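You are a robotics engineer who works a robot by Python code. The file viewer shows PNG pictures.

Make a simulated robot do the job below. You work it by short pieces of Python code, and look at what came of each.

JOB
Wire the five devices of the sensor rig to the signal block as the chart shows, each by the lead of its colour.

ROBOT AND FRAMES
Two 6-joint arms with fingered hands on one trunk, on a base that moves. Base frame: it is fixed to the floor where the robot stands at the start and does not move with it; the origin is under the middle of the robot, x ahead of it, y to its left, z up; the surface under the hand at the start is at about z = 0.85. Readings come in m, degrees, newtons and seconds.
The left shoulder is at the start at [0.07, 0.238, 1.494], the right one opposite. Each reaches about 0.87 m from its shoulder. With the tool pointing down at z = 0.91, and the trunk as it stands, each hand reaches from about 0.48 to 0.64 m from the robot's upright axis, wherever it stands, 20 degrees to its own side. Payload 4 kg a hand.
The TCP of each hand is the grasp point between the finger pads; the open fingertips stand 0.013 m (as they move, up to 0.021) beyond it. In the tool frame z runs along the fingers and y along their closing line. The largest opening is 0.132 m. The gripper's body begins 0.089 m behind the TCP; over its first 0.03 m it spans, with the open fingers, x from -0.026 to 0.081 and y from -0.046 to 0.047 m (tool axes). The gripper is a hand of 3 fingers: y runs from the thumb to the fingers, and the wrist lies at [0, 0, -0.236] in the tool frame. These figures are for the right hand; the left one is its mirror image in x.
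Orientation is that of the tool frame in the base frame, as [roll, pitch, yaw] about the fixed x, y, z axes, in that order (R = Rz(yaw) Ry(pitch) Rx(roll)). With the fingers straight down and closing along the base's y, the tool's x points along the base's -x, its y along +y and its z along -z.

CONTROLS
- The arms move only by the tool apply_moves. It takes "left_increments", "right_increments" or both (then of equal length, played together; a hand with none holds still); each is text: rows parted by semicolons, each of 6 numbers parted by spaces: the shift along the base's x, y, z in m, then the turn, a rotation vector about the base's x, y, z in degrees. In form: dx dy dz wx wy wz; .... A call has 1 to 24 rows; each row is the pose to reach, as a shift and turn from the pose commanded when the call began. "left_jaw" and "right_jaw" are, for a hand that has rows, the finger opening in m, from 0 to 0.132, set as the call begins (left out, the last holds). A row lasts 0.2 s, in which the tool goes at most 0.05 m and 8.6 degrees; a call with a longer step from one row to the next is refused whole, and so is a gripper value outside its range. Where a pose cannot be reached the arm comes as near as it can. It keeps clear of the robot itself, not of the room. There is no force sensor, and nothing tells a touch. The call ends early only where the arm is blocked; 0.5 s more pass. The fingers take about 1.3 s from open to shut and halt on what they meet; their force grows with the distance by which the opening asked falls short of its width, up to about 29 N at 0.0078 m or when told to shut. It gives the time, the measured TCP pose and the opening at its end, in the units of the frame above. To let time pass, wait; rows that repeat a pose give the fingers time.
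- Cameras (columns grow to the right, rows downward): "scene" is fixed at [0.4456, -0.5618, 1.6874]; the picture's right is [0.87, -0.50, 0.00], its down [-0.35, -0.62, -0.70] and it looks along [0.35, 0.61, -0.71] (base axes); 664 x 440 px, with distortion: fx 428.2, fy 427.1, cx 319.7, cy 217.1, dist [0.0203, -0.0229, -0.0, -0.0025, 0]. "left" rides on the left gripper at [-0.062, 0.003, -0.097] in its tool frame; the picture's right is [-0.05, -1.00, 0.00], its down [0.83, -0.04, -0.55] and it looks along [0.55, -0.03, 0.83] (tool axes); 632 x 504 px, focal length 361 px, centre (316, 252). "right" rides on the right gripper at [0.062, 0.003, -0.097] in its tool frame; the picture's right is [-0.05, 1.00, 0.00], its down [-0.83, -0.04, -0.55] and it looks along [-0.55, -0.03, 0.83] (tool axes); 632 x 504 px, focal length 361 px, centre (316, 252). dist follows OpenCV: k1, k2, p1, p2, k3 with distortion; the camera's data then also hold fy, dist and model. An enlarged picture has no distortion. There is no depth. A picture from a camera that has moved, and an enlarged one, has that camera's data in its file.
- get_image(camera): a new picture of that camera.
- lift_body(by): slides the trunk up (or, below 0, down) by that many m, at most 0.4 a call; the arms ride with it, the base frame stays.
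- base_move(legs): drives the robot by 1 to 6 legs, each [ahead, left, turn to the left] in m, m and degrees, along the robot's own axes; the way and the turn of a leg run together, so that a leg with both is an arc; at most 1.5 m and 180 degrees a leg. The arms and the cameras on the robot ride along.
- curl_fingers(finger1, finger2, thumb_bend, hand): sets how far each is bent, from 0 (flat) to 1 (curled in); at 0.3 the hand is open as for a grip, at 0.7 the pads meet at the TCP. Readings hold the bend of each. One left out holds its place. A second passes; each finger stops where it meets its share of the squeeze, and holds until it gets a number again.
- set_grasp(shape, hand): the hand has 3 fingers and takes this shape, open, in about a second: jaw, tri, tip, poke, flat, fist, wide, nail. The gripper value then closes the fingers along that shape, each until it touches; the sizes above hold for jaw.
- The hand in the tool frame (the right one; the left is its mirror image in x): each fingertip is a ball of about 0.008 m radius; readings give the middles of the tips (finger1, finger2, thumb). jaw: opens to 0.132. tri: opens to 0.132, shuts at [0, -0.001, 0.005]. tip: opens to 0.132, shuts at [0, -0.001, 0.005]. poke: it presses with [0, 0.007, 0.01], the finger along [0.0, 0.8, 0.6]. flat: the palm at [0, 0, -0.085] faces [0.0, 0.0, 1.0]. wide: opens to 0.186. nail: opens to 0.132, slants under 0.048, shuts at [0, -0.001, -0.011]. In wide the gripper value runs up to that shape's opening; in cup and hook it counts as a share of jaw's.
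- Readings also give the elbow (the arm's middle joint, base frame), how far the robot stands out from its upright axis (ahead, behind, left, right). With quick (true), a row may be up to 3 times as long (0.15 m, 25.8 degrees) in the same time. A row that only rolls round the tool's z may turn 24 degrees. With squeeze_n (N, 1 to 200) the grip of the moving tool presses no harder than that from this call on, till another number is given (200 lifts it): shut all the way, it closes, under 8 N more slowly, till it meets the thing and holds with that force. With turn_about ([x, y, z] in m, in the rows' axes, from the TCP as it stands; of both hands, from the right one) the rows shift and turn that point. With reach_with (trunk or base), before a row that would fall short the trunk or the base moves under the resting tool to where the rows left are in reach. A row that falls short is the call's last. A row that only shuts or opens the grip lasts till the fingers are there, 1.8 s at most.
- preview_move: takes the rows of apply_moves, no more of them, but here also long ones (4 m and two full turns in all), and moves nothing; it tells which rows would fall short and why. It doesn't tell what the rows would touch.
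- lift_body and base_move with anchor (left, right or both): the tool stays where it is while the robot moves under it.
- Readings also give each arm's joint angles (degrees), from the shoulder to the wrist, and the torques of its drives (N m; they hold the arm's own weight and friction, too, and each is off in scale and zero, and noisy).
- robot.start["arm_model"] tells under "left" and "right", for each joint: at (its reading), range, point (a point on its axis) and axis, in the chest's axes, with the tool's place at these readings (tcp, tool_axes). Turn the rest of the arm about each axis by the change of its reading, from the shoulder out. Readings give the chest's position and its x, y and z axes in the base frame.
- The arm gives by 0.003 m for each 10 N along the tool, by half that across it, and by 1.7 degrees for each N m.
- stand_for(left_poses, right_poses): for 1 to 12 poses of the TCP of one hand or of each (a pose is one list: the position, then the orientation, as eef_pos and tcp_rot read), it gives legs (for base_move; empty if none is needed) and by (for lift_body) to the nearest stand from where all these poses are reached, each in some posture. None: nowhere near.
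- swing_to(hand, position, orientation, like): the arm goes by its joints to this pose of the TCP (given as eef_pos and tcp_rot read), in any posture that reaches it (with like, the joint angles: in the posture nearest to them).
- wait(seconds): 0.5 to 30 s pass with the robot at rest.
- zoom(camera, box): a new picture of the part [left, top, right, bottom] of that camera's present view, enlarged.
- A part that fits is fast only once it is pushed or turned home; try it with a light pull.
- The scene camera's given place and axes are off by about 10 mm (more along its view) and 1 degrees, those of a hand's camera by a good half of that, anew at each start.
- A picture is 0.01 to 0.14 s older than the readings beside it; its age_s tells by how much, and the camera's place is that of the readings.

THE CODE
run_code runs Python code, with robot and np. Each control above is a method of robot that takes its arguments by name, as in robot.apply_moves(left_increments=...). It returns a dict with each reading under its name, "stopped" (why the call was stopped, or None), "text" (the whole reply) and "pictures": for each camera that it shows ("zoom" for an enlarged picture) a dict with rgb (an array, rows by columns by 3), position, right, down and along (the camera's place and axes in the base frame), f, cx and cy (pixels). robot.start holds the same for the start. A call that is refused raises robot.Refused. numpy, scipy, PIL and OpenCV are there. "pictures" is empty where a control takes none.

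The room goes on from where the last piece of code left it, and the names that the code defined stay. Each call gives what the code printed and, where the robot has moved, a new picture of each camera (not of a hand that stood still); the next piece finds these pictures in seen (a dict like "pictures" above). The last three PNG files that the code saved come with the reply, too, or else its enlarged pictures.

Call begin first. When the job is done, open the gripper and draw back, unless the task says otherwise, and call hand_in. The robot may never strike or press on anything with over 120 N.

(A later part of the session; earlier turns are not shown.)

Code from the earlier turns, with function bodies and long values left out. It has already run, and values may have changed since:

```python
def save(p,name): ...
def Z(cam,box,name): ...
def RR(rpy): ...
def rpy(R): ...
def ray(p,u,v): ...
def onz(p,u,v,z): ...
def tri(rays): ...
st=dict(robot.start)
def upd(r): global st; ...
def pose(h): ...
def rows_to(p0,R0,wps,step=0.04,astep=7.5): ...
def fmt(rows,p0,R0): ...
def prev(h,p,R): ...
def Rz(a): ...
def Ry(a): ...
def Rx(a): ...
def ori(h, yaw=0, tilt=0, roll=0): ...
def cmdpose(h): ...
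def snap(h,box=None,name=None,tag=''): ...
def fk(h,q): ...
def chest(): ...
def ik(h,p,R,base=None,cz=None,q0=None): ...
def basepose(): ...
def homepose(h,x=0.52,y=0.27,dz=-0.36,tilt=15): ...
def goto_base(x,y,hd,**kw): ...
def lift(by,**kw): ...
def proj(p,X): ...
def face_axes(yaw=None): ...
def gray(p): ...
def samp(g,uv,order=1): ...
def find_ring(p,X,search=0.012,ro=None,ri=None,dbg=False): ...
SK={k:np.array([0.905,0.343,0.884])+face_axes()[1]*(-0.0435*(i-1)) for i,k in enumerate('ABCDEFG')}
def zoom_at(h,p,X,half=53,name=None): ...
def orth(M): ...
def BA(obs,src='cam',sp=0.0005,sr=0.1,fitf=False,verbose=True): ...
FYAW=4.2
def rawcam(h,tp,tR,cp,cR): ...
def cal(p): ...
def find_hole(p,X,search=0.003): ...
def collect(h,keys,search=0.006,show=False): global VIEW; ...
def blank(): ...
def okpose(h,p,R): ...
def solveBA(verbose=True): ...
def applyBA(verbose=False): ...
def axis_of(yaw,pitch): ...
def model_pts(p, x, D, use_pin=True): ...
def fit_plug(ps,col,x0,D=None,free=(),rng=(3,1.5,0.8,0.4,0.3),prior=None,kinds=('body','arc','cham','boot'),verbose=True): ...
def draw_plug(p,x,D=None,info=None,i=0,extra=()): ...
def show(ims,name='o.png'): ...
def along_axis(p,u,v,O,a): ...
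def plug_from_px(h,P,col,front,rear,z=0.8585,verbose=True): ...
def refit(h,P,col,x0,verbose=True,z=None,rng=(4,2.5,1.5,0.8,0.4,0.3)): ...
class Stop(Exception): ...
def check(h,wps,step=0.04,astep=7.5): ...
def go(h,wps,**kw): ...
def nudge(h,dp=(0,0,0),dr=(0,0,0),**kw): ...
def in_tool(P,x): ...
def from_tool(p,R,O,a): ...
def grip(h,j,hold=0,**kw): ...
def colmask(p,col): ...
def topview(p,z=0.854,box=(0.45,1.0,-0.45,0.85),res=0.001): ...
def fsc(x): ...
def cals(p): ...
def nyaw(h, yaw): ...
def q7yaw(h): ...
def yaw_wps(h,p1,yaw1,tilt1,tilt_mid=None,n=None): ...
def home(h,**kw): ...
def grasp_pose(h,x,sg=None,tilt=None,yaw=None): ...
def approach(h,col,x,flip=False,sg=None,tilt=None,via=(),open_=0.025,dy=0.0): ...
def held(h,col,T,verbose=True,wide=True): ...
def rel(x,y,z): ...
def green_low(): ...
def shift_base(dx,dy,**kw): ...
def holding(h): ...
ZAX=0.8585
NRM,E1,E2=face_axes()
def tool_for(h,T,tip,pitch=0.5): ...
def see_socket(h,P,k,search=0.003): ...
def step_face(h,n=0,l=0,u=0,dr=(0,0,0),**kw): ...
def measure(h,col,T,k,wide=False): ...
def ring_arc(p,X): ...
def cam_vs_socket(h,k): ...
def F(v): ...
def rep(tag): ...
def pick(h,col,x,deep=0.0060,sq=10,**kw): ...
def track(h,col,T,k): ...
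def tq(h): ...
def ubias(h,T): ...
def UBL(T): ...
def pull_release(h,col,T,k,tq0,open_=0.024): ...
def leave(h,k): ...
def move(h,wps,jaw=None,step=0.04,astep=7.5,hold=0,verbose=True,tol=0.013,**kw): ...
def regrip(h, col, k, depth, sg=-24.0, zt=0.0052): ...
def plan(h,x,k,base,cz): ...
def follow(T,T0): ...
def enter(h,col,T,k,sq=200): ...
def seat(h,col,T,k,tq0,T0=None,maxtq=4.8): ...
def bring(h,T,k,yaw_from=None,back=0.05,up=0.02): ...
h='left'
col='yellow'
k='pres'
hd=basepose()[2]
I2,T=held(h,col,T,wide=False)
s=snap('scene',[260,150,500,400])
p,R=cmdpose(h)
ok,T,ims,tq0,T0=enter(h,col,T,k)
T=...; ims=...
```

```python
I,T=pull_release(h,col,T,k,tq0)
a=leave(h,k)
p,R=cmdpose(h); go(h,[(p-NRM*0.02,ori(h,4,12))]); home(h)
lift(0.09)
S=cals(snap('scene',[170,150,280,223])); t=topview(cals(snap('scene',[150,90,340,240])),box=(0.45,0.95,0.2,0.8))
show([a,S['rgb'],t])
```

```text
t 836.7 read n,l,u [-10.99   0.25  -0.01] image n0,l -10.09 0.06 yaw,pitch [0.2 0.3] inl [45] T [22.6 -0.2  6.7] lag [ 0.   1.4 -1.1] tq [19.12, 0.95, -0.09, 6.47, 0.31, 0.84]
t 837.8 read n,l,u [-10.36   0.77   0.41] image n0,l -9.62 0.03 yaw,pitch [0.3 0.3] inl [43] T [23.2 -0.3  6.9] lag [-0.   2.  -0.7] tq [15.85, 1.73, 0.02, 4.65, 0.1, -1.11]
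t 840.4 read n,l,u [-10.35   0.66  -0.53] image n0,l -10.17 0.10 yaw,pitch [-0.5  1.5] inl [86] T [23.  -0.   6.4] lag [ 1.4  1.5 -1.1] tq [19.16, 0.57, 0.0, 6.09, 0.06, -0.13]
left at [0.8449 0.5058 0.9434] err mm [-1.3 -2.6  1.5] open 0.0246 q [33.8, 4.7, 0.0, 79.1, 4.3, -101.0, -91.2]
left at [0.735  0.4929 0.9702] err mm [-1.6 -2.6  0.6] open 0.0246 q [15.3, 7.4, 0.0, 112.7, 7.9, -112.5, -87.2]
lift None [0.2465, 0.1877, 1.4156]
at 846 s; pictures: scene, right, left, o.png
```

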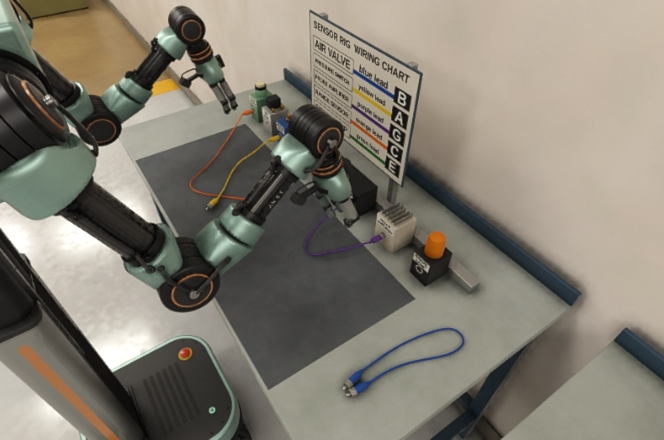

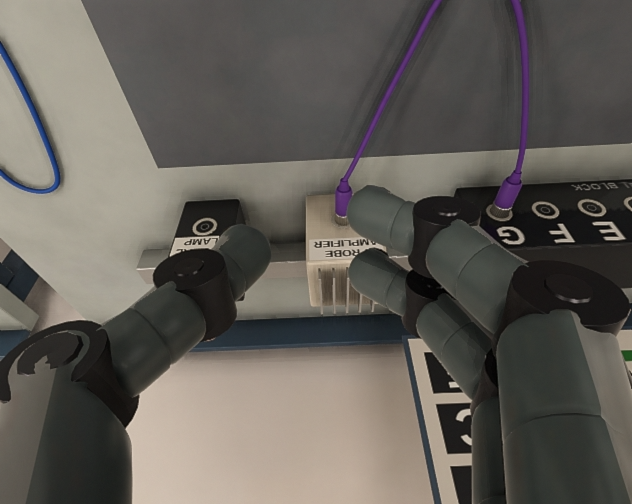

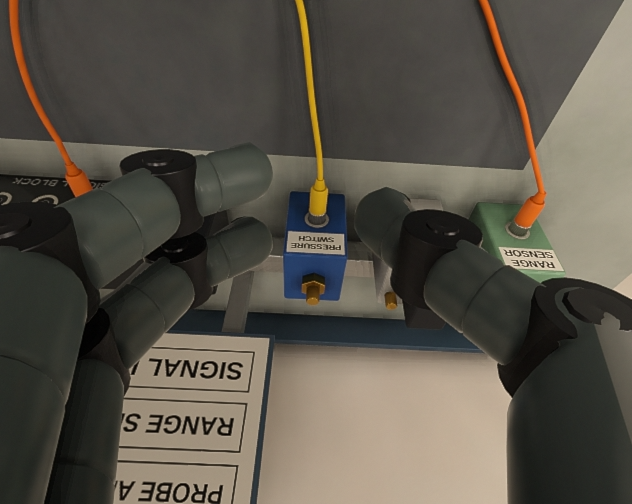

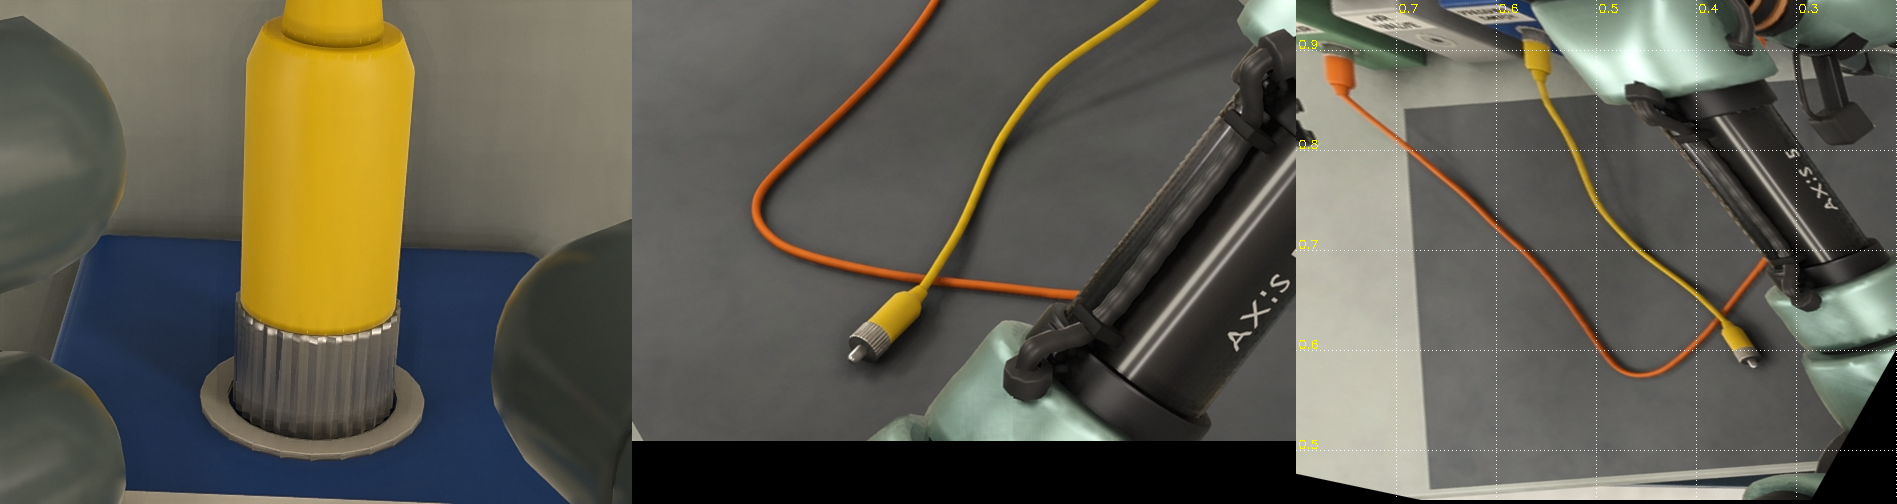

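```python
xY=np.array([590,347,858.5,-152,0.])
plan('right',xY,'A',[0.12,0.49,12],1.415); plan('right',xY,'A',[0.25,0.45,14],1.34)
goto_base(0.12,0.49,12)
h='right'; col='yellow'; k='A'
gp,gR=grasp_pose(h,xY)
go(h,[(np.r_[gp[:2]+[0.03,0],0.97],ori(h,5,6))]); go(h,yaw_wps(h,gp+[0,0,0.06],xY[3],2),jaw=0.05)
```

```text
[0.12, 0.49, 12] 1.415 above (array([   8.,   -2.,   98.,   -2., -108.,   74.]), 0.0) grasp [  7.  -1.  88.  -2. -97.  74.] in (array([ 60.,   2.,  11.,   1., -62., -84.]), 59.3) leave (array([ 64.,   1.,  11.,   0., -70., -84.]), 21.6)
[0.25, 0.45, 14] 1.34 above (array([ -12.,  -23.,  130.,  -25., -115.,   60.]), 13.3) grasp [ -14.  -21.  122.  -22. -108.   65.] in (array([  36.,   -3.,   66.,   -3., -100.,  -79.]), 0.0) leave (array([  32.,   -4.,   81.,   -4., -111.,  -80.]), 0.0)
base None [0.12, 0.4862, 12.5] [0.1266, 0.4882, 1.4164]
right at [0.6437 0.3571 0.9673] err mm [ 3.  -0.4 -2.7] open 0.0238 q [9.1, -0.1, 0.0, 104.6, -1.3, -107.5, -82.8]
right at [0.612  0.3576 0.9247] err mm [ 1.3  0.1 -0.3] open 0.0498 q [7.9, -1.1, 0.0, 98.5, -1.6, -108.5, 74.4]
at 856 s; pictures: scene, right, left
```

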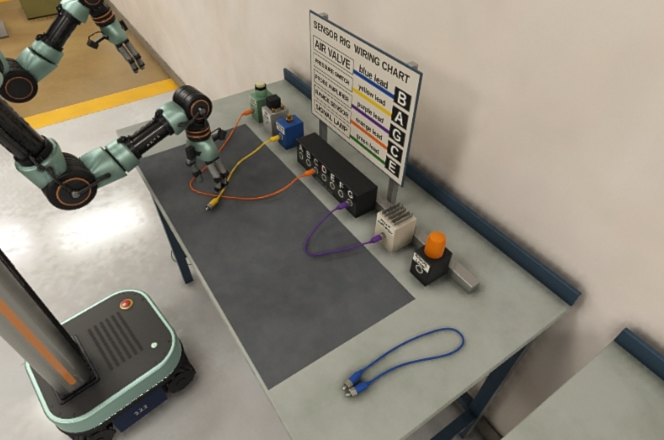

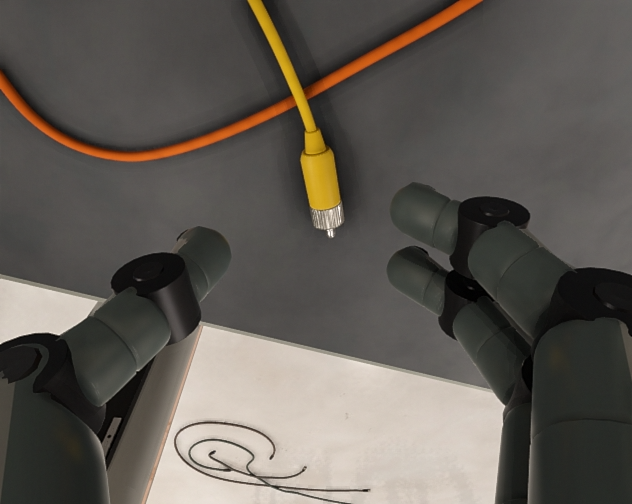

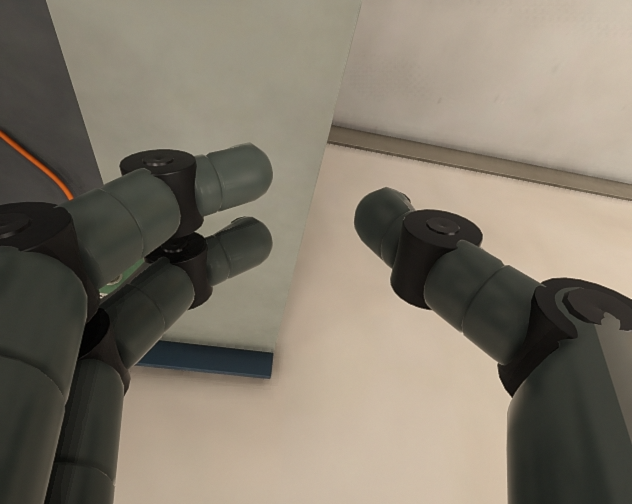

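```python
P=cal(snap(h))
I=plug_from_px(h,P,col,(328,222),(317,152),z=ZAX)
I,T=pick(h,col,I['x'],sq=12)
nudge(h,[0.01,0,0.025],step=0.01)
go(h,yaw_wps(h,[0.68,0.365,0.93],-60,3),step=0.012,astep=6); holding(h)
shift_base(0.11,-0.02); holding(h)
go(h,yaw_wps(h,[0.80,0.37,0.915],4,3),step=0.012,astep=6); holding(h)
lift(1.345-st['chest position'][2],anchor='right'); holding(h)
print(ik(h,SK[k]-NRM*0.012+[0,0,0.007],ori(h,FYAW,2)))
bring(h,T,k,back=0.02,up=0.005)
ok,T,ims,tq0,T0=enter(h,col,T,k); print(ok)
if ok:
    T,ims2,I=seat(h,col,T,k,tq0,T0); ims=[ims[0],ims[-1],ims2[-1]]
show(ims[-3:])
```

```text
plug [ 588.78  337.81  859.09 -145.24    1.57] sd [0.05 0.04 0.17 0.06 0.43] inl [86] of [91] med [0.009] {}
plug [ 589.17  338.18  859.69 -145.34    1.62] sd [0.05 0.04 0.15 0.06 0.42] inl [84] of [91] med [0.008] {}
plug [ 588.77  338.06  858.69 -145.28    1.63] sd [0.05 0.04 0.12 0.05 0.36] inl [86] of [91] med [0.011] {}
plug [ 588.91  337.67  859.11 -145.2     1.49] sd [0.05 0.04 0.11 0.06 0.34] inl [85] of [91] med [0.01] {}
tcp [0.6079 0.3503 0.8654] in tool [-22.6209  -0.6474   7.012 ] [-1.     -0.006   0.0056] 0.0241
 deeper: tcp z 0.8653 T [-22.651   -0.5478   6.8967]
 deeper: tcp z 0.8651 T [-22.5969  -0.7491   6.5413]
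plug [ 587.21  339.55  890.32 -149.25    2.1 ] sd [0.08 0.07 0.16 0.09 0.55] inl [51] of [58] med [0.02] {}
  in tool [-23.2642  -1.3989   6.6723] [-0.9972 -0.0751 -0.0053] open 0.0111
 tips [[0.0119, 0.0135, 0.0057], [-0.0118, 0.0142, 0.0066], [-0.0003, -0.0139, 0.0032]]
right at [0.6823 0.3643 0.9306] err mm [ 2.3 -0.7  0.6] open 0.0111 q [18.2, -1.1, 0.0, 85.7, -4.2, -103.0, -18.0]
base None [ 0.2341  0.4652 12.6   ]
right at [0.7992 0.3707 0.9147] err mm [-0.8  0.7 -0.3] open 0.0109 q [19.1, -2.9, 0.0, 81.5, -3.2, -97.8, -80.8]
lift None [0.2359, 0.4686, 1.344]
(array([ 40.,  -2.,  58.,  -2., -96., -81.]), 0.0)
right at [0.8546 0.3826 0.8971] err mm [ 1.3 -0.4 -0.4] open 0.0109 q [33.1, -2.5, 0.0, 70.1, -2.3, -102.8, -84.8]
hole-tip n,l,u [18.95  1.19 -1.28] ring yaw,pitch [-1.6  1.3] inl [47] T [-23.5  -2.2   6.1] | hole-SK [ 0.1 -0.1 -0.5] r 3.24 70 | ring (np.float64(9.714), 89)
hole-tip n,l,u [18.52  0.63 -0.6 ] ring yaw,pitch [-0.1  0.5] inl [47] T [-23.5  -2.2   6.2] | hole-SK [ 0.4  0.1 -0. ] r 3.23 70 | ring (np.float64(9.68), 90)
hole-tip n,l,u [8.19 0.4  0.33] ring yaw,pitch [-0.   0.5] inl [47] T [-23.6  -2.2   6.2] | hole-SK [0.4 0.4 0.3] r 3.23 70 | ring (np.float64(9.672), 78)
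t 877.7 read n,l,u [ 2.37  0.81 -0.6 ] image n0,l 2.51 0.47 yaw,pitch [-0.1  0.5] inl [47] T [-23.6  -2.2   6.3] lag [-0.1  1.6 -0.4] tq [15.76, -0.95, -1.2, 6.39, -0.03, 0.13]
  u est -0.05
t 878.3 read n,l,u [-0.47 -0.66  0.27] image n0,l 0.23 -0.29 yaw,pitch [ 0.1 -0.1] inl [47] T [-23.6  -2.    6.5] lag [-0.4  0.7  0.2] tq [15.38, -1.76, -0.82, 6.51, -0.07, 0.08]
t 878.7 read n,l,u [-1.54 -0.22  1.29] image n0,l -0.65 0.09 yaw,pitch [-0.6 -0.3] inl [47] T [-23.6  -2.4   6.7] lag [0.1 0.7 1. ] tq [16.23, -1.82, -0.68, 6.37, 0.13, 0.34]
t 879.4 read n,l,u [-3.21  0.58  0.04] image n0,l -1.61 0.11 yaw,pitch [-1.3  0. ] inl [48] T [-23.5  -2.7   6.6] lag [-0.2  1.  -0.4] tq [16.37, -2.68, -0.77, 7.19, 0.1, 0.72]
t 879.9 read n,l,u [-3.61 -0.96  0.48] image n0,l -2.55 0.07 yaw,pitch [-1.8 -0.2] inl [47] T [-23.5  -2.7   6.7] lag [ 0.9 -0.6 -0.2] tq [17.54, -1.4, -0.98, 7.11, 0.19, 1.07]
t 880.4 read n,l,u [-4.02 -0.96  0.47] image n0,l -2.92 0.07 yaw,pitch [-1.9 -0.5] inl [48] T [-23.4  -2.7   6.8] lag [ 2.  -0.6 -0.4] tq [18.25, -1.72, -0.85, 7.29, 0.17, 1.27]
True
t 881.1 read n,l,u [-4.48  0.62  0.72] image n0,l -3.72 0.11 yaw,pitch [-1.9  1.1] inl [48] T [-23.4  -2.7   6. ] lag [3.1 0.9 0.6] tq [18.58, -1.17, -0.99, 7.53, -0.04, 1.56]
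t 881.5 read n,l,u [-4.73  0.62  0.8 ] image n0,l -4.05 0.11 yaw,pitch [-1.9  1.4] inl [47] T [-23.3  -2.7   5.9] lag [4.4 1.  0.8] tq [18.24, -1.06, -0.72, 7.75, -0.08, 1.83]
t 881.9 read n,l,u [-6.27  0.15 -0.12] image n0,l -4.96 0.15 yaw,pitch [-1.9  0.6] inl [46] T [-23.1  -2.7   6.1] lag [ 4.2  0.5 -0.5] tq [19.67, -0.78, -0.85, 8.54, -0.18, 2.63]
t 882.3 read n,l,u [-6.22 -0.24  1.55] image n0,l -5.55 0.13 yaw,pitch [-1.7  1.4] inl [47] T [-23.   -2.6   5.7] lag [5.7 0.2 1.6] tq [20.45, 0.43, -0.84, 8.91, -0.38, 3.06]
t 882.9 read n,l,u [-9.97  0.11  0.49] image n0,l -9.00 0.20 yaw,pitch [-1.4  1.3] inl [46] T [-23.   -2.5   5.8] lag [3.6 0.8 0.9] tq [18.82, 0.17, -0.74, 8.87, -0.48, 2.39]
t 883.4 read n,l,u [-10.75   0.74   0.42] image n0,l -9.64 0.19 yaw,pitch [-1.5  1.4] inl [45] T [-23.   -2.5   5.7] lag [4.4 1.3 0.9] tq [19.85, -0.3, -1.06, 8.28, -0.35, 2.67]
t 883.9 read n,l,u [-9.71  0.56  0.98] image n0,l -9.54 0.20 yaw,pitch [-1.7  1. ] inl [44] T [-22.9  -2.6   5.9] lag [6.9 1.  1.5] tq [21.13, -1.48, -0.61, 8.71, -0.2, 3.22]
at the stop
at 884 s; pictures: scene, right, left, o.png
```

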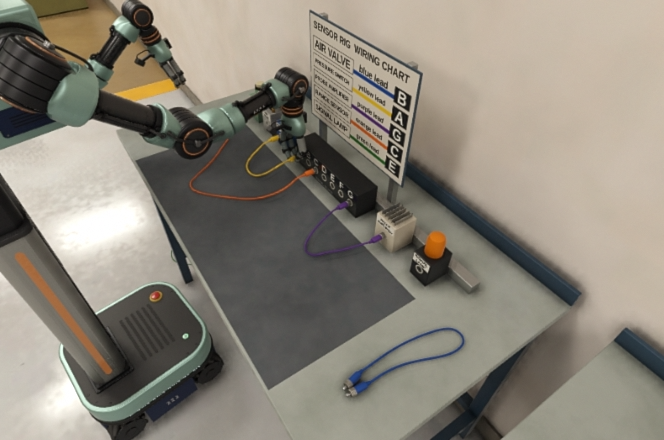

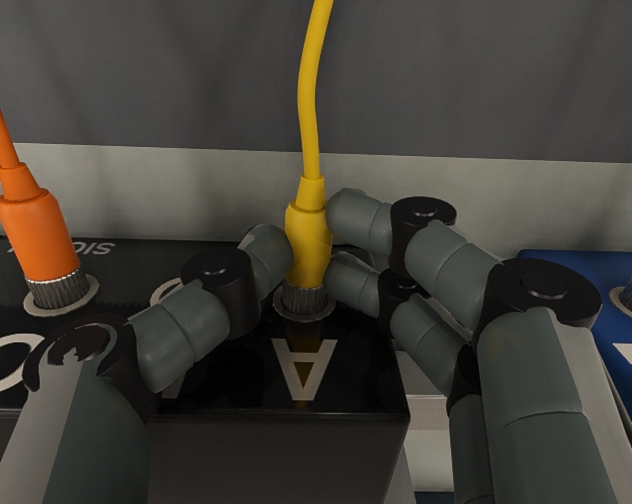

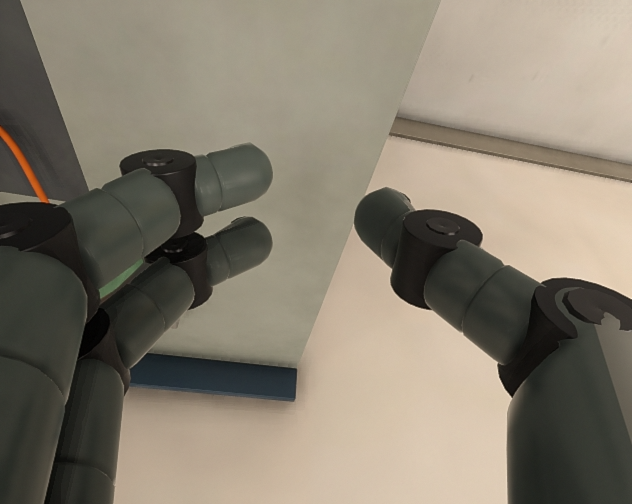

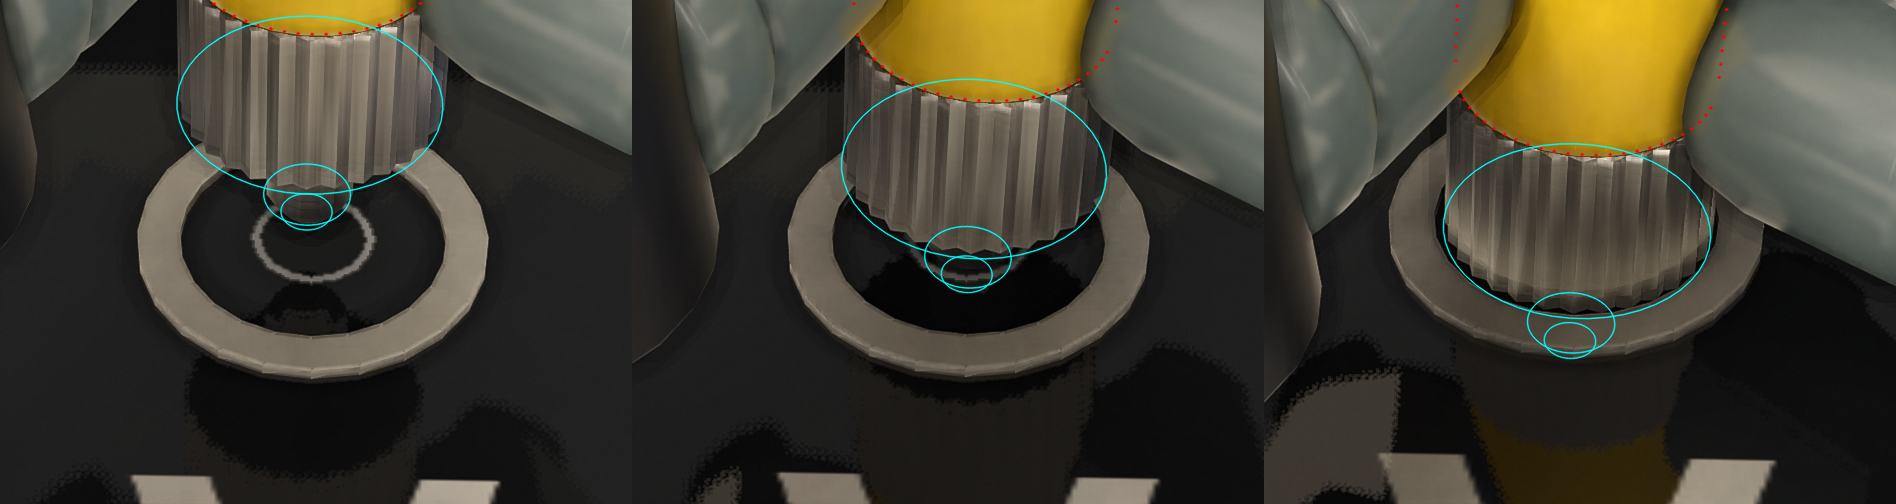

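```python
I,T=pull_release(h,col,T,k,tq0)
a=leave(h,k)
p,R=cmdpose(h); go(h,[(p-NRM*0.02,ori(h,4,12))]); home(h)
lift(1.43-st['chest position'][2])
goto_base(0.13,-0.03,4)
go(h,([0.63,-0.29,0.98],ori(h,4,3)),jaw=0.06)
P=cal(snap(h))
show([a,topview(P,box=(0.55,0.95,-0.45,-0.15),res=0.0008)])
```

```text
t 884.6 read n,l,u [-11.19   0.03   1.19] image n0,l -9.76 0.12 yaw,pitch [-1.1  0.3] inl [45] T [-23.3  -2.4   6.5] lag [-0.2  0.8  1.2] tq [17.21, -0.71, -0.52, 7.89, -0.12, 0.86]
t 885.2 read n,l,u [-11.24   0.07   1.3 ] image n0,l -9.68 0.10 yaw,pitch [-0.7 -0.4] inl [44] T [-23.5  -2.3   6.9] lag [-1.3  1.1  0.9] tq [15.71, -0.22, -0.95, 7.4, -0.22, -0.1]
t 885.6 read n,l,u [-10.63   0.14   0.7 ] image n0,l -9.59 0.07 yaw,pitch [-0.3 -0.8] inl [44] T [-23.6  -2.1   7.2] lag [-1.9  1.4 -0.1] tq [15.34, -2.2, -0.8, 6.64, 0.01, -0.51]
t 887.5 read n,l,u [-11.2    0.9    0.39] image n0,l -9.76 -0.18 yaw,pitch [-0.1 -0.7] inl [89] T [-24.7  -2.8   8. ] lag [-0.2  1.6 -1.2] tq [15.68, -1.46, -0.8, 6.31, -0.08, 0.1]
right at [0.853  0.3846 0.9429] err mm [0.3 0.2 0.4] open 0.0236 q [25.8, -4.3, 0.0, 88.9, -5.8, -102.6, -81.6]
right at [0.7995 0.3151 0.9806] err mm [-0.7 -0.  -4.5] open 0.0236 q [15.7, 8.6, 0.0, 110.8, 9.3, -111.0, -86.4]
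lift None [0.2345, 0.4674, 1.4299]
base None [0.1269, -0.0224, 3.3] [0.1346, -0.0208, 1.4292]
right at [ 0.6296 -0.2914  0.982 ] err mm [-0.4 -1.4  2. ] open 0.0592 q [11.9, 11.8, 0.0, 100.1, 12.5, -108.7, -88.1]
at 900 s; pictures: scene, right, left, o.png
```

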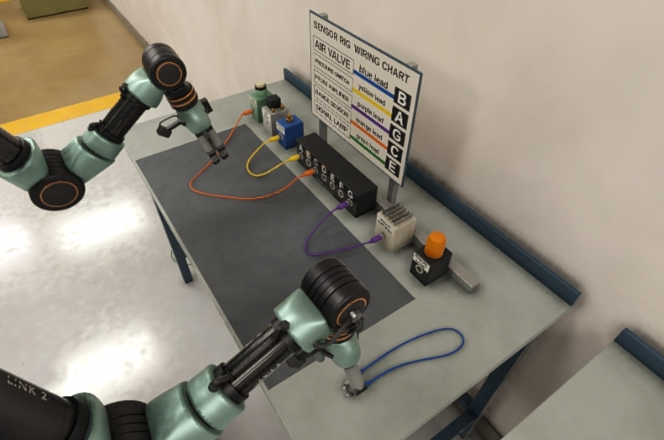

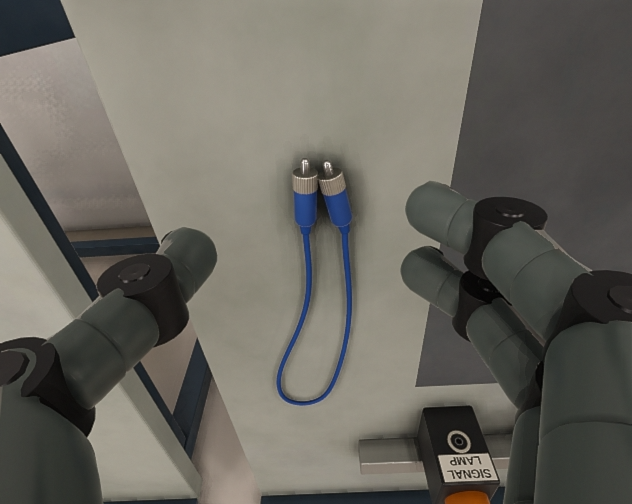

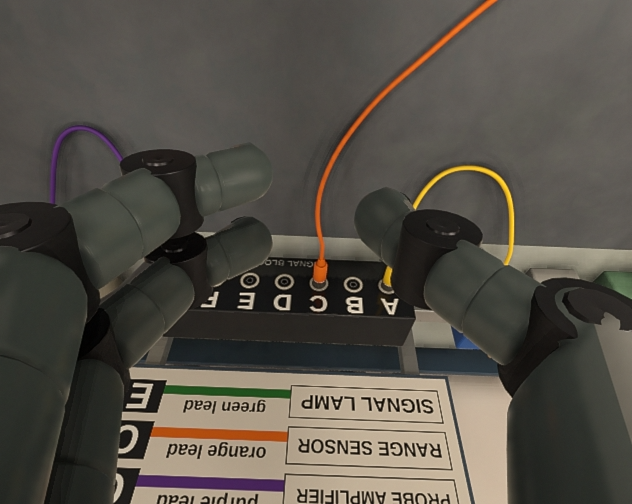

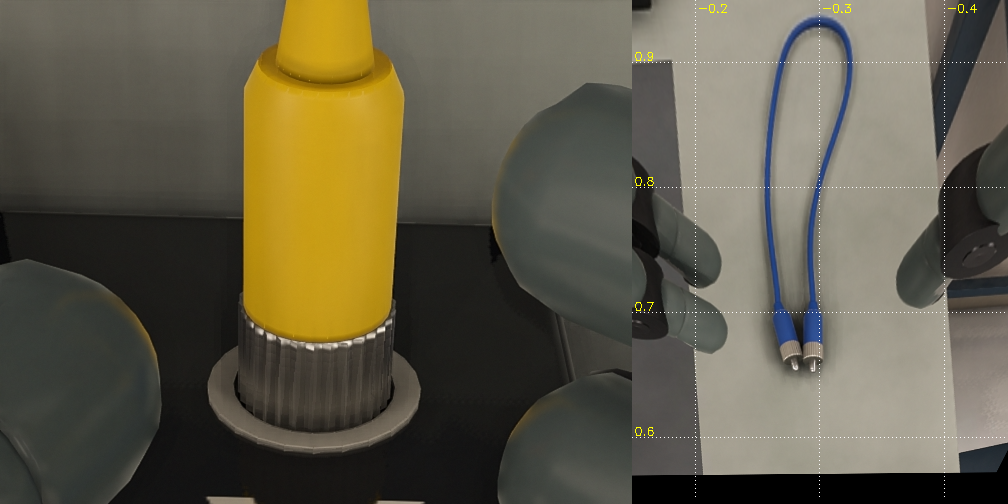

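```python
bl=onz(P,346,228,0.858); br=onz(P,306,232,0.858); cl=onz(P,347,250,0.856); cr=onz(P,308,255,0.856); print(bl,br,cl,cr)
tipw=(cl*0.58+cr*0.42); R=ori(h,0,0)
th=np.array(st['right_fingertips'][2]); tcp=np.r_[tipw[:2],0.8612]-R@np.array([0,th[1],0.004])
print(tcp,th)
go(h,(tcp+[0,0,0.03],R)); Pn=cal(snap(h)); d=tcp+[0,0,0.03]-Pn['mp']; nudge(h,d)
a=snap(h)['rgb']
nudge(h,[0,0,-0.03],step=0.008); b=snap(h)['rgb']; print(pose(h)[0])
nudge(h,[0,0.075,0],step=0.007); c=snap(h)['rgb']
nudge(h,[0,-0.006,0]); nudge(h,[0,0,0.04],step=0.012)
go(h,([0.63,-0.27,0.98],ori(h,4,3)))
show([a,b,c])
```

```text
[ 0.7017 -0.2659  0.858 ] [ 0.7051 -0.2939  0.858 ] [ 0.7224 -0.2638  0.856 ] [ 0.727  -0.2926  0.856 ]
[ 0.7243 -0.2366  0.8652] [-0.0003 -0.0393  0.0047]
right at [ 0.7244 -0.2392  0.8989] err mm [ 0.1 -2.6  3.7] open 0.0591 q [31.6, 1.4, 0.0, 57.4, 1.5, -88.9, -87.3]
[ 0.7226 -0.2359  0.8647]
right at [ 0.6281 -0.2701  0.9807] err mm [-1.9 -0.1  0.7] open 0.0596 q [11.7, 7.7, 0.0, 100.8, 8.3, -109.0, -89.1]
at 910 s; pictures: scene, right, o.png
```

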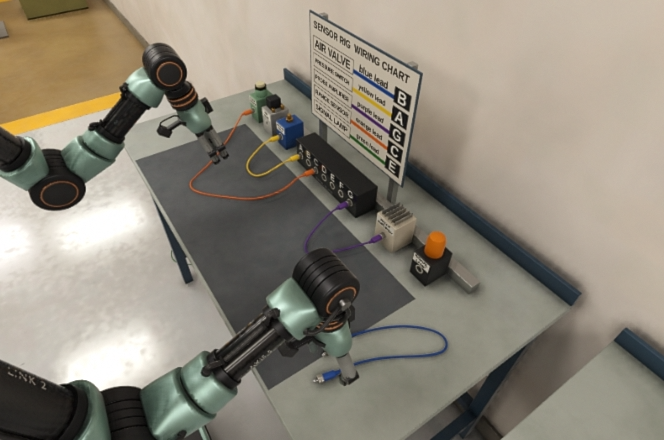

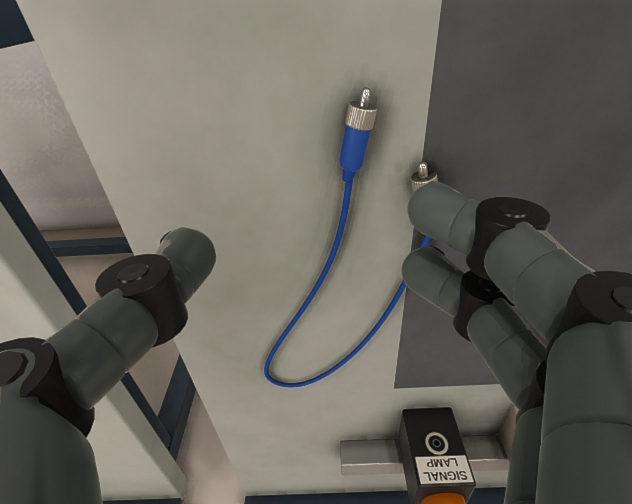

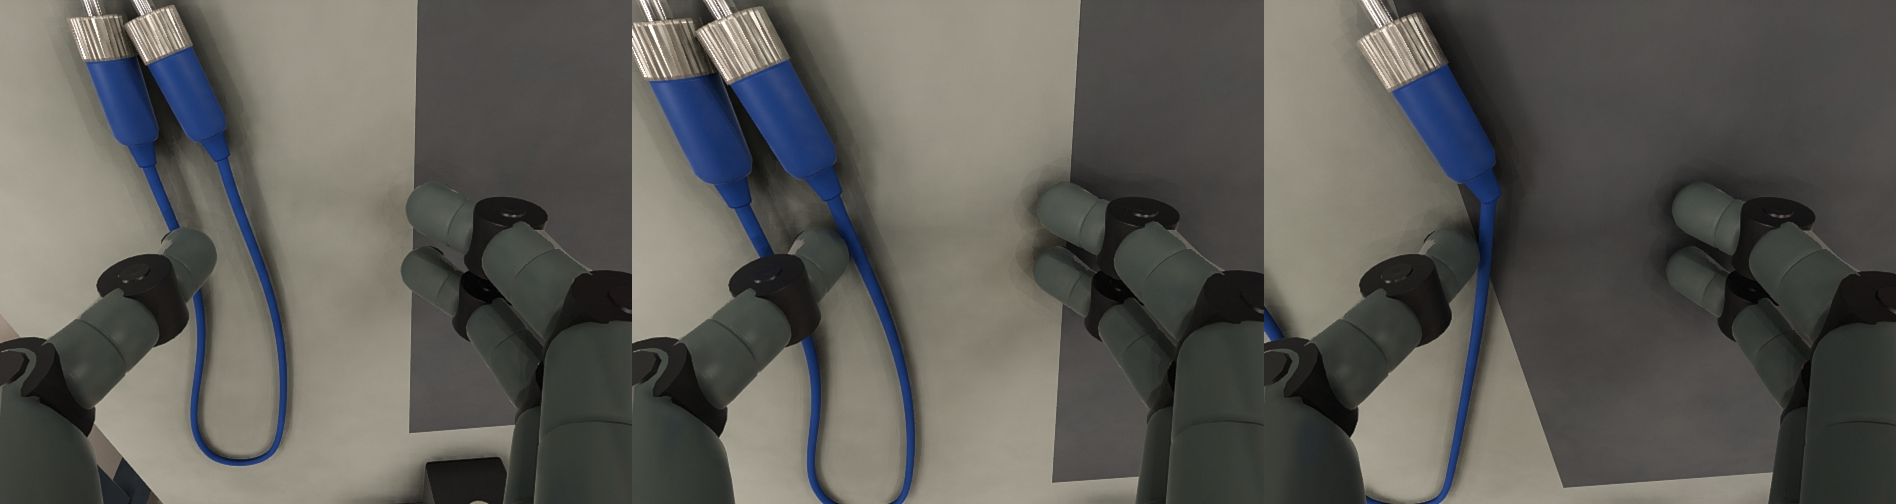

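```python
t=topview(cals(snap('scene',[290,300,470,420])),box=(0.55,0.95,-0.42,-0.1),res=0.001)
P=cal(snap(h)); tipw=onz(P,422,165,0.858); bw=onz(P,426,238,0.858); print(tipw,bw)
home(h)
goto_base(0.14,-0.28,-18)
h='left'; col='blue'; k='valve'
d=tipw-bw; yaw=np.degrees(np.arctan2(d[1],d[0]))%360; xB=np.r_[(tipw-axis_of(yaw,0)*0.009)*1000,yaw,0]; print(xB)
gp,gR=grasp_pose(h,xB)
go(h,[(np.r_[gp[:2]+[0.02,0],0.98],ori(h,-10,6))]); go(h,yaw_wps(h,gp+[0,0,0.065],yaw,2),jaw=0.05)
show([t])
```

```text
[ 0.6517 -0.2011  0.858 ] [ 0.7068 -0.1876  0.858 ]
right at [ 0.6606 -0.2658  1.0717] err mm [-0.9 -3.8  2.6] open 0.0596 q [15.3, 8.7, 0.0, 112.7, 9.2, -112.6, -86.4]
base None [0.1421, -0.2853, -18.1] [0.1481, -0.2829, 1.4297]
[ 660.4669 -198.9902  858.      193.7911    0.    ]
left at [ 0.7024 -0.1931  0.9803] err mm [-0.5 -0.1  0.3] open 0.025 q [13.2, 3.3, 0.0, 99.1, 2.5, -106.2, -81.9]
left hand would fall short: row 5 (row 5: joint 6 at its end (1 is at the shoulder); short by 0.003 m and 65.0 degrees; another posture of the arm reaches the last pose; with reach_with the robot looks for a place from which the rows are in reach)
left fingertips at the last pose, as now bent (base frame): [[0.689, -0.171, 0.925], [0.665, -0.177, 0.925], [0.687, -0.214, 0.926]]
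Traceback (most recent call last):
  File "code100", line 9, in <module>
    go(h,[(np.r_[gp[:2]+[0.02,0],0.98],ori(h,-10,6))]); go(h,yaw_wps(h,gp+[0,0,0.065],yaw,2),jaw=0.05)
                                                        ~~^^^^^^^^^^^^^^^^^^^^^^^^^^^^^^^^^^^^^^^^^^^^
  File "code23", line 11, in go
    if not ok: print(t); raise Stop('unreachable')
                         ^^^^^^^^^^^^^^^^^^^^^^^^^
Stop: unreachable
at 920 s; pictures: scene, right, left, 1765_zoom.png
```

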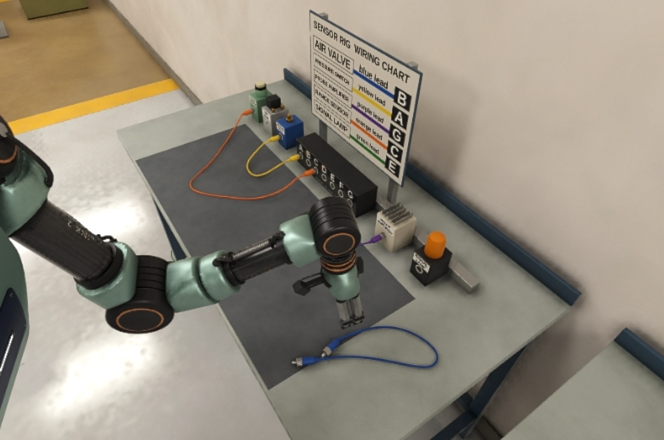

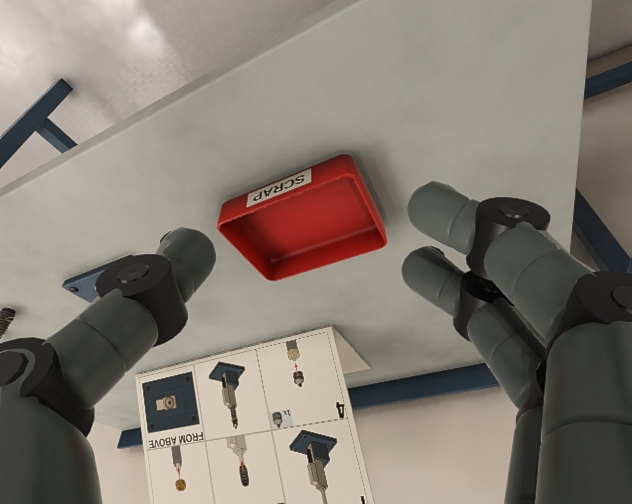

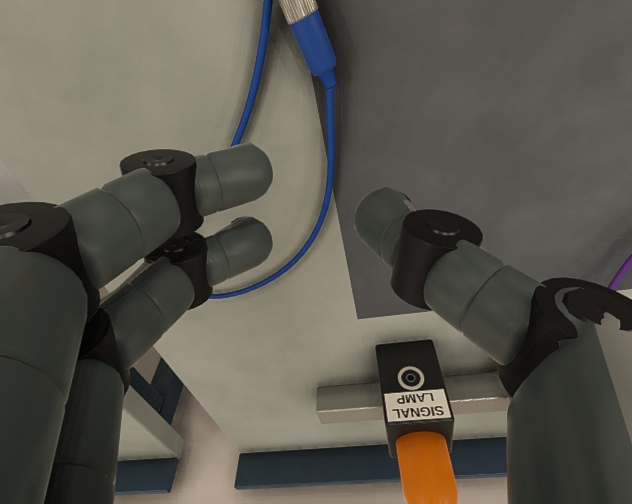

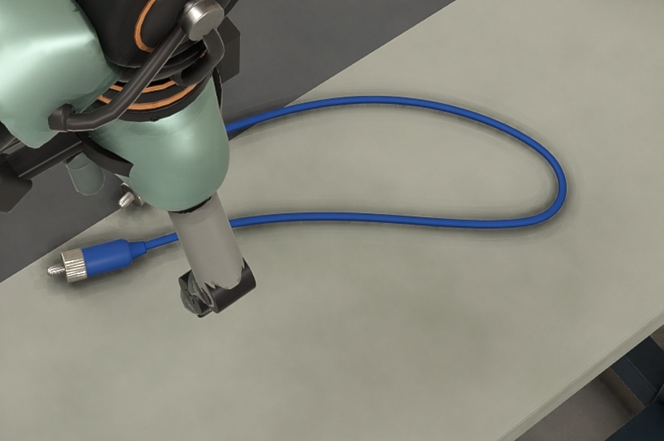

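```python
import inspect
print(pose('left'), basepose())
S=snap('scene',None) if False else None
r=robot.get_image(camera='scene'); S=r['pictures']['scene']
r=robot.get_image(camera='left'); P=r['pictures']['left']
print(r['text'][:1500])
from PIL import Image
Image.fromarray(S['rgb']).resize((1328,880)).save('s.png')
Image.fromarray(P['rgb']).resize((1264,1008)).save('l.png')
```

```text
(array([ 0.7024, -0.1931,  0.9803]), array([[ 0.9786, -0.1769,  0.1049],
       [-0.1761, -0.9842, -0.0171],
       [ 0.1063, -0.0017, -0.9943]])) [  0.1421  -0.2853 -18.1   ]
taken
at 920 s; pictures: s.png, l.png
```

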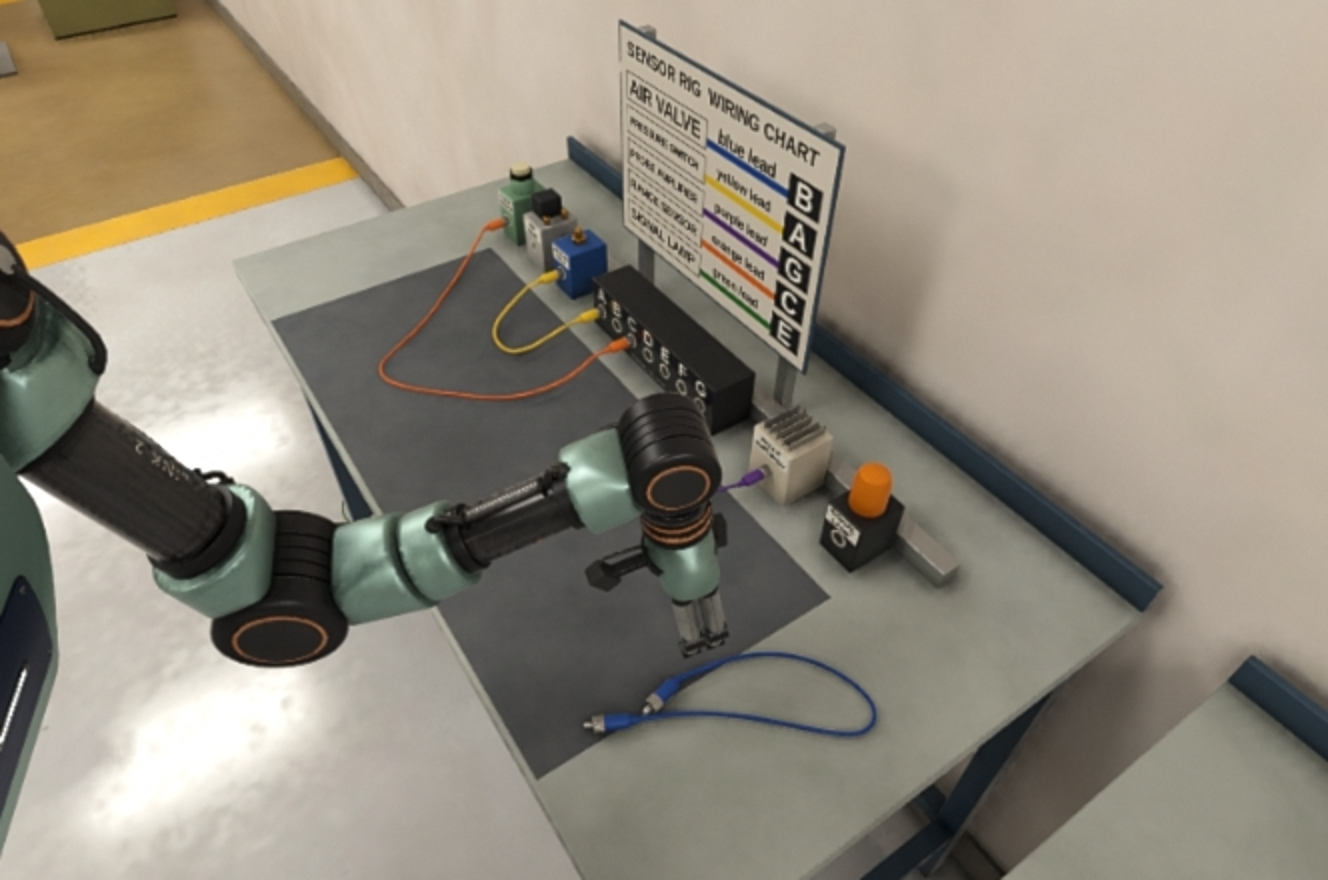

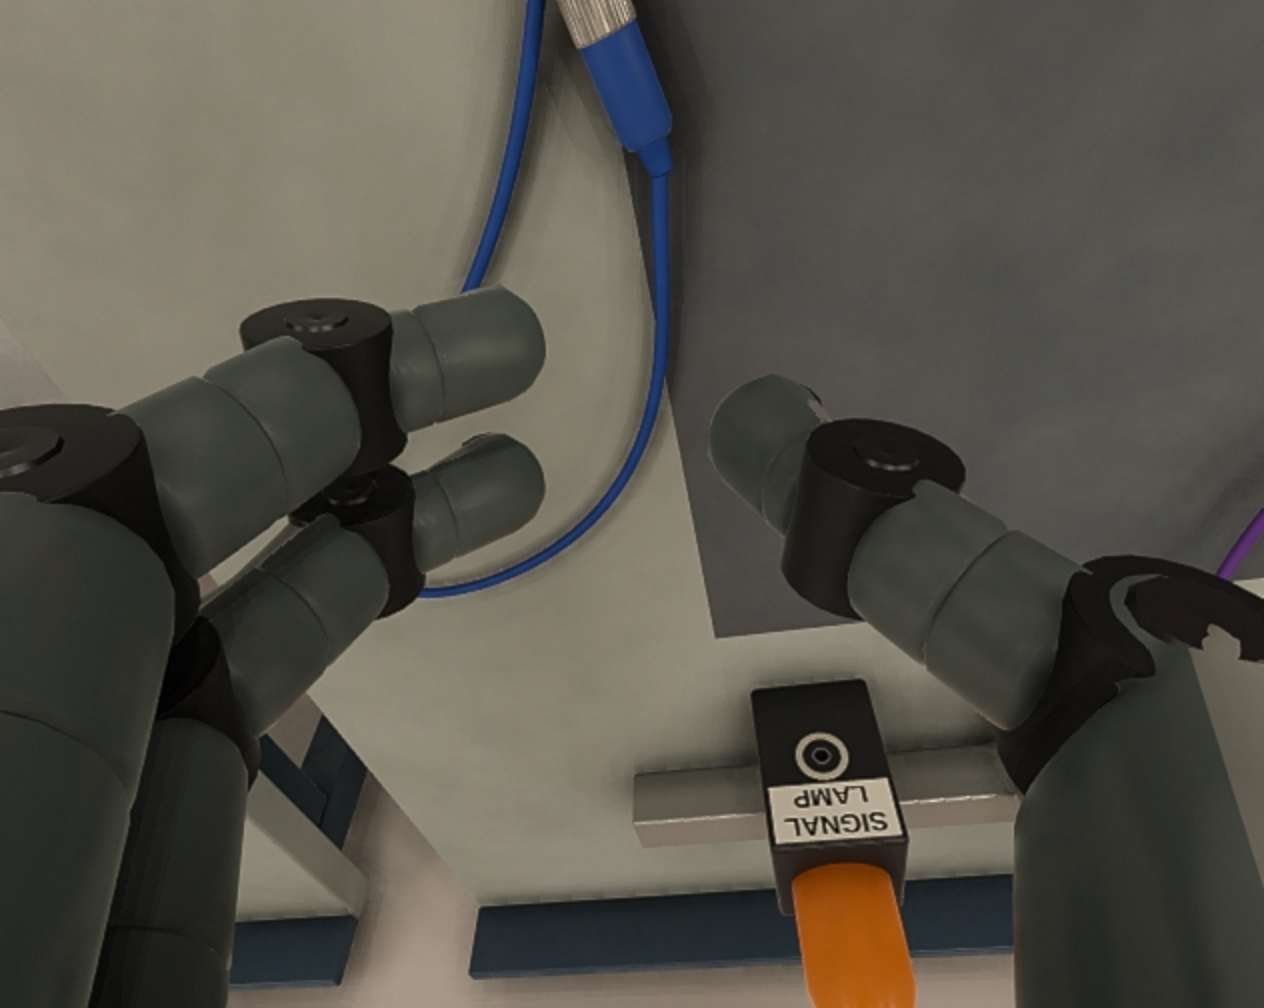

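```python
import dis
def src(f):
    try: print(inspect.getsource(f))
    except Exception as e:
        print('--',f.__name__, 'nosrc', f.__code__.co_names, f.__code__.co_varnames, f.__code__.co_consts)
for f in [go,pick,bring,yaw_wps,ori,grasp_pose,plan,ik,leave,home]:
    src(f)
print(robot.start['arm_model']['left'])
```

```text
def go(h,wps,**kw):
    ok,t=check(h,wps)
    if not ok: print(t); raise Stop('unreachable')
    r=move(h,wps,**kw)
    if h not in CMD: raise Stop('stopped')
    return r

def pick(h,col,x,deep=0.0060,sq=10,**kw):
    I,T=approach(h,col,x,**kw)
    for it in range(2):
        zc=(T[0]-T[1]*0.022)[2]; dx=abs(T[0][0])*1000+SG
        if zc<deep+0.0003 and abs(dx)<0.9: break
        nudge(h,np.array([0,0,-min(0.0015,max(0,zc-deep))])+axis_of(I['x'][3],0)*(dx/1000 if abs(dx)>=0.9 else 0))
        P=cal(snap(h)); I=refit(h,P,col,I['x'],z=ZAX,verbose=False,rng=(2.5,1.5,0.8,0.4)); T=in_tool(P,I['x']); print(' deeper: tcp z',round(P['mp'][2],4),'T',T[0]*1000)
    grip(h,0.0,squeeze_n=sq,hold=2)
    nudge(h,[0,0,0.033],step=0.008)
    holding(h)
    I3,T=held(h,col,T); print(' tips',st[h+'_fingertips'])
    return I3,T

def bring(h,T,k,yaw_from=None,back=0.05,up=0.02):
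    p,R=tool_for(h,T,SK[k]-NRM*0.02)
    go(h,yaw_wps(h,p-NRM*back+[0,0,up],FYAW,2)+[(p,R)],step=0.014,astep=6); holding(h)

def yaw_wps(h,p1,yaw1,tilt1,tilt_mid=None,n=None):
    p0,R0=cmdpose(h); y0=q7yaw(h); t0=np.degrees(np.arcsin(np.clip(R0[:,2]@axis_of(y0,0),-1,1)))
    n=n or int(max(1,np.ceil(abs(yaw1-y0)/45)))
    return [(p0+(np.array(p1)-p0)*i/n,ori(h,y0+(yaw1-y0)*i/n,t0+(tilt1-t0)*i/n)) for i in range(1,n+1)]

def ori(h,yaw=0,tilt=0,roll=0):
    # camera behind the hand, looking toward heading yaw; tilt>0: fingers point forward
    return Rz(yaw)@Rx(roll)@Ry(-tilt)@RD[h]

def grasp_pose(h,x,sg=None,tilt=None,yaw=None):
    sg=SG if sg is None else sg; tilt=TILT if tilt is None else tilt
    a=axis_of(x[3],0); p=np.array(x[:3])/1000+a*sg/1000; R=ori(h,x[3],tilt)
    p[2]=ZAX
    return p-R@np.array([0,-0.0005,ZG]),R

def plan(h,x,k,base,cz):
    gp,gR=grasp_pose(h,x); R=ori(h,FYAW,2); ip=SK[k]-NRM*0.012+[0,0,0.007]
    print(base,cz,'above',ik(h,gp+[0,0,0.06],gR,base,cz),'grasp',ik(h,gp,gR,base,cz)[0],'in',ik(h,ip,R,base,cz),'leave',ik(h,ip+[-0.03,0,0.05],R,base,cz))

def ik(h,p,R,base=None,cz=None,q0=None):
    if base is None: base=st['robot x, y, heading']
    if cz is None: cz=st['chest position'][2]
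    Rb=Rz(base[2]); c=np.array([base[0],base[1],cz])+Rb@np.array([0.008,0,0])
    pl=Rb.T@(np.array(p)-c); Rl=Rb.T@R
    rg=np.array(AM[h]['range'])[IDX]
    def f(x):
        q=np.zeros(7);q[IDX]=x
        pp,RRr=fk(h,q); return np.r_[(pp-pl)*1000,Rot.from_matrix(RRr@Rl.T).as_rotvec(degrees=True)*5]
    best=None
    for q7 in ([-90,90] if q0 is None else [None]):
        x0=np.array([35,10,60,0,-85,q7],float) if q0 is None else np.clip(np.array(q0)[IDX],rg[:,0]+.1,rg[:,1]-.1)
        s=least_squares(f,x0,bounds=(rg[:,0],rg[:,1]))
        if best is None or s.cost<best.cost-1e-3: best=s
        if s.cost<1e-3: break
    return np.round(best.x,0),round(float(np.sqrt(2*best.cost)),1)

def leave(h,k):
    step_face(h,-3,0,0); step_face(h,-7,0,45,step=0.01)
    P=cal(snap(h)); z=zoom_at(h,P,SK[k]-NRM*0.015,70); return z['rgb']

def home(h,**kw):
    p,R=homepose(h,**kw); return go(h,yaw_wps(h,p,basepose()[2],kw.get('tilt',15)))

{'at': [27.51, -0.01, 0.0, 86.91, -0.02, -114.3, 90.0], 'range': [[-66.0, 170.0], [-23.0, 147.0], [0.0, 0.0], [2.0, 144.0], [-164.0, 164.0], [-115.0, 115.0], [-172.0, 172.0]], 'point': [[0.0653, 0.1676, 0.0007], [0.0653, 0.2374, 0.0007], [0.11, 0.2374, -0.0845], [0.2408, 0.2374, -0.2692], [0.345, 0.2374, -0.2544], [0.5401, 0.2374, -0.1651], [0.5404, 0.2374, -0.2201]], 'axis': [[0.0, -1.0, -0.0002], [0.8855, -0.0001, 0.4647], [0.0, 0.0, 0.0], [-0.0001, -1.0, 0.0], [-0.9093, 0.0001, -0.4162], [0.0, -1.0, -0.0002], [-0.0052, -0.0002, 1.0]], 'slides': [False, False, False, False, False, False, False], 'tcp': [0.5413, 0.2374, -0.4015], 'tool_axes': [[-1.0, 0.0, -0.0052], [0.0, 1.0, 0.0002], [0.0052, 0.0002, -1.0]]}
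at 920 s; pictures: none, as the robot has not moved
```

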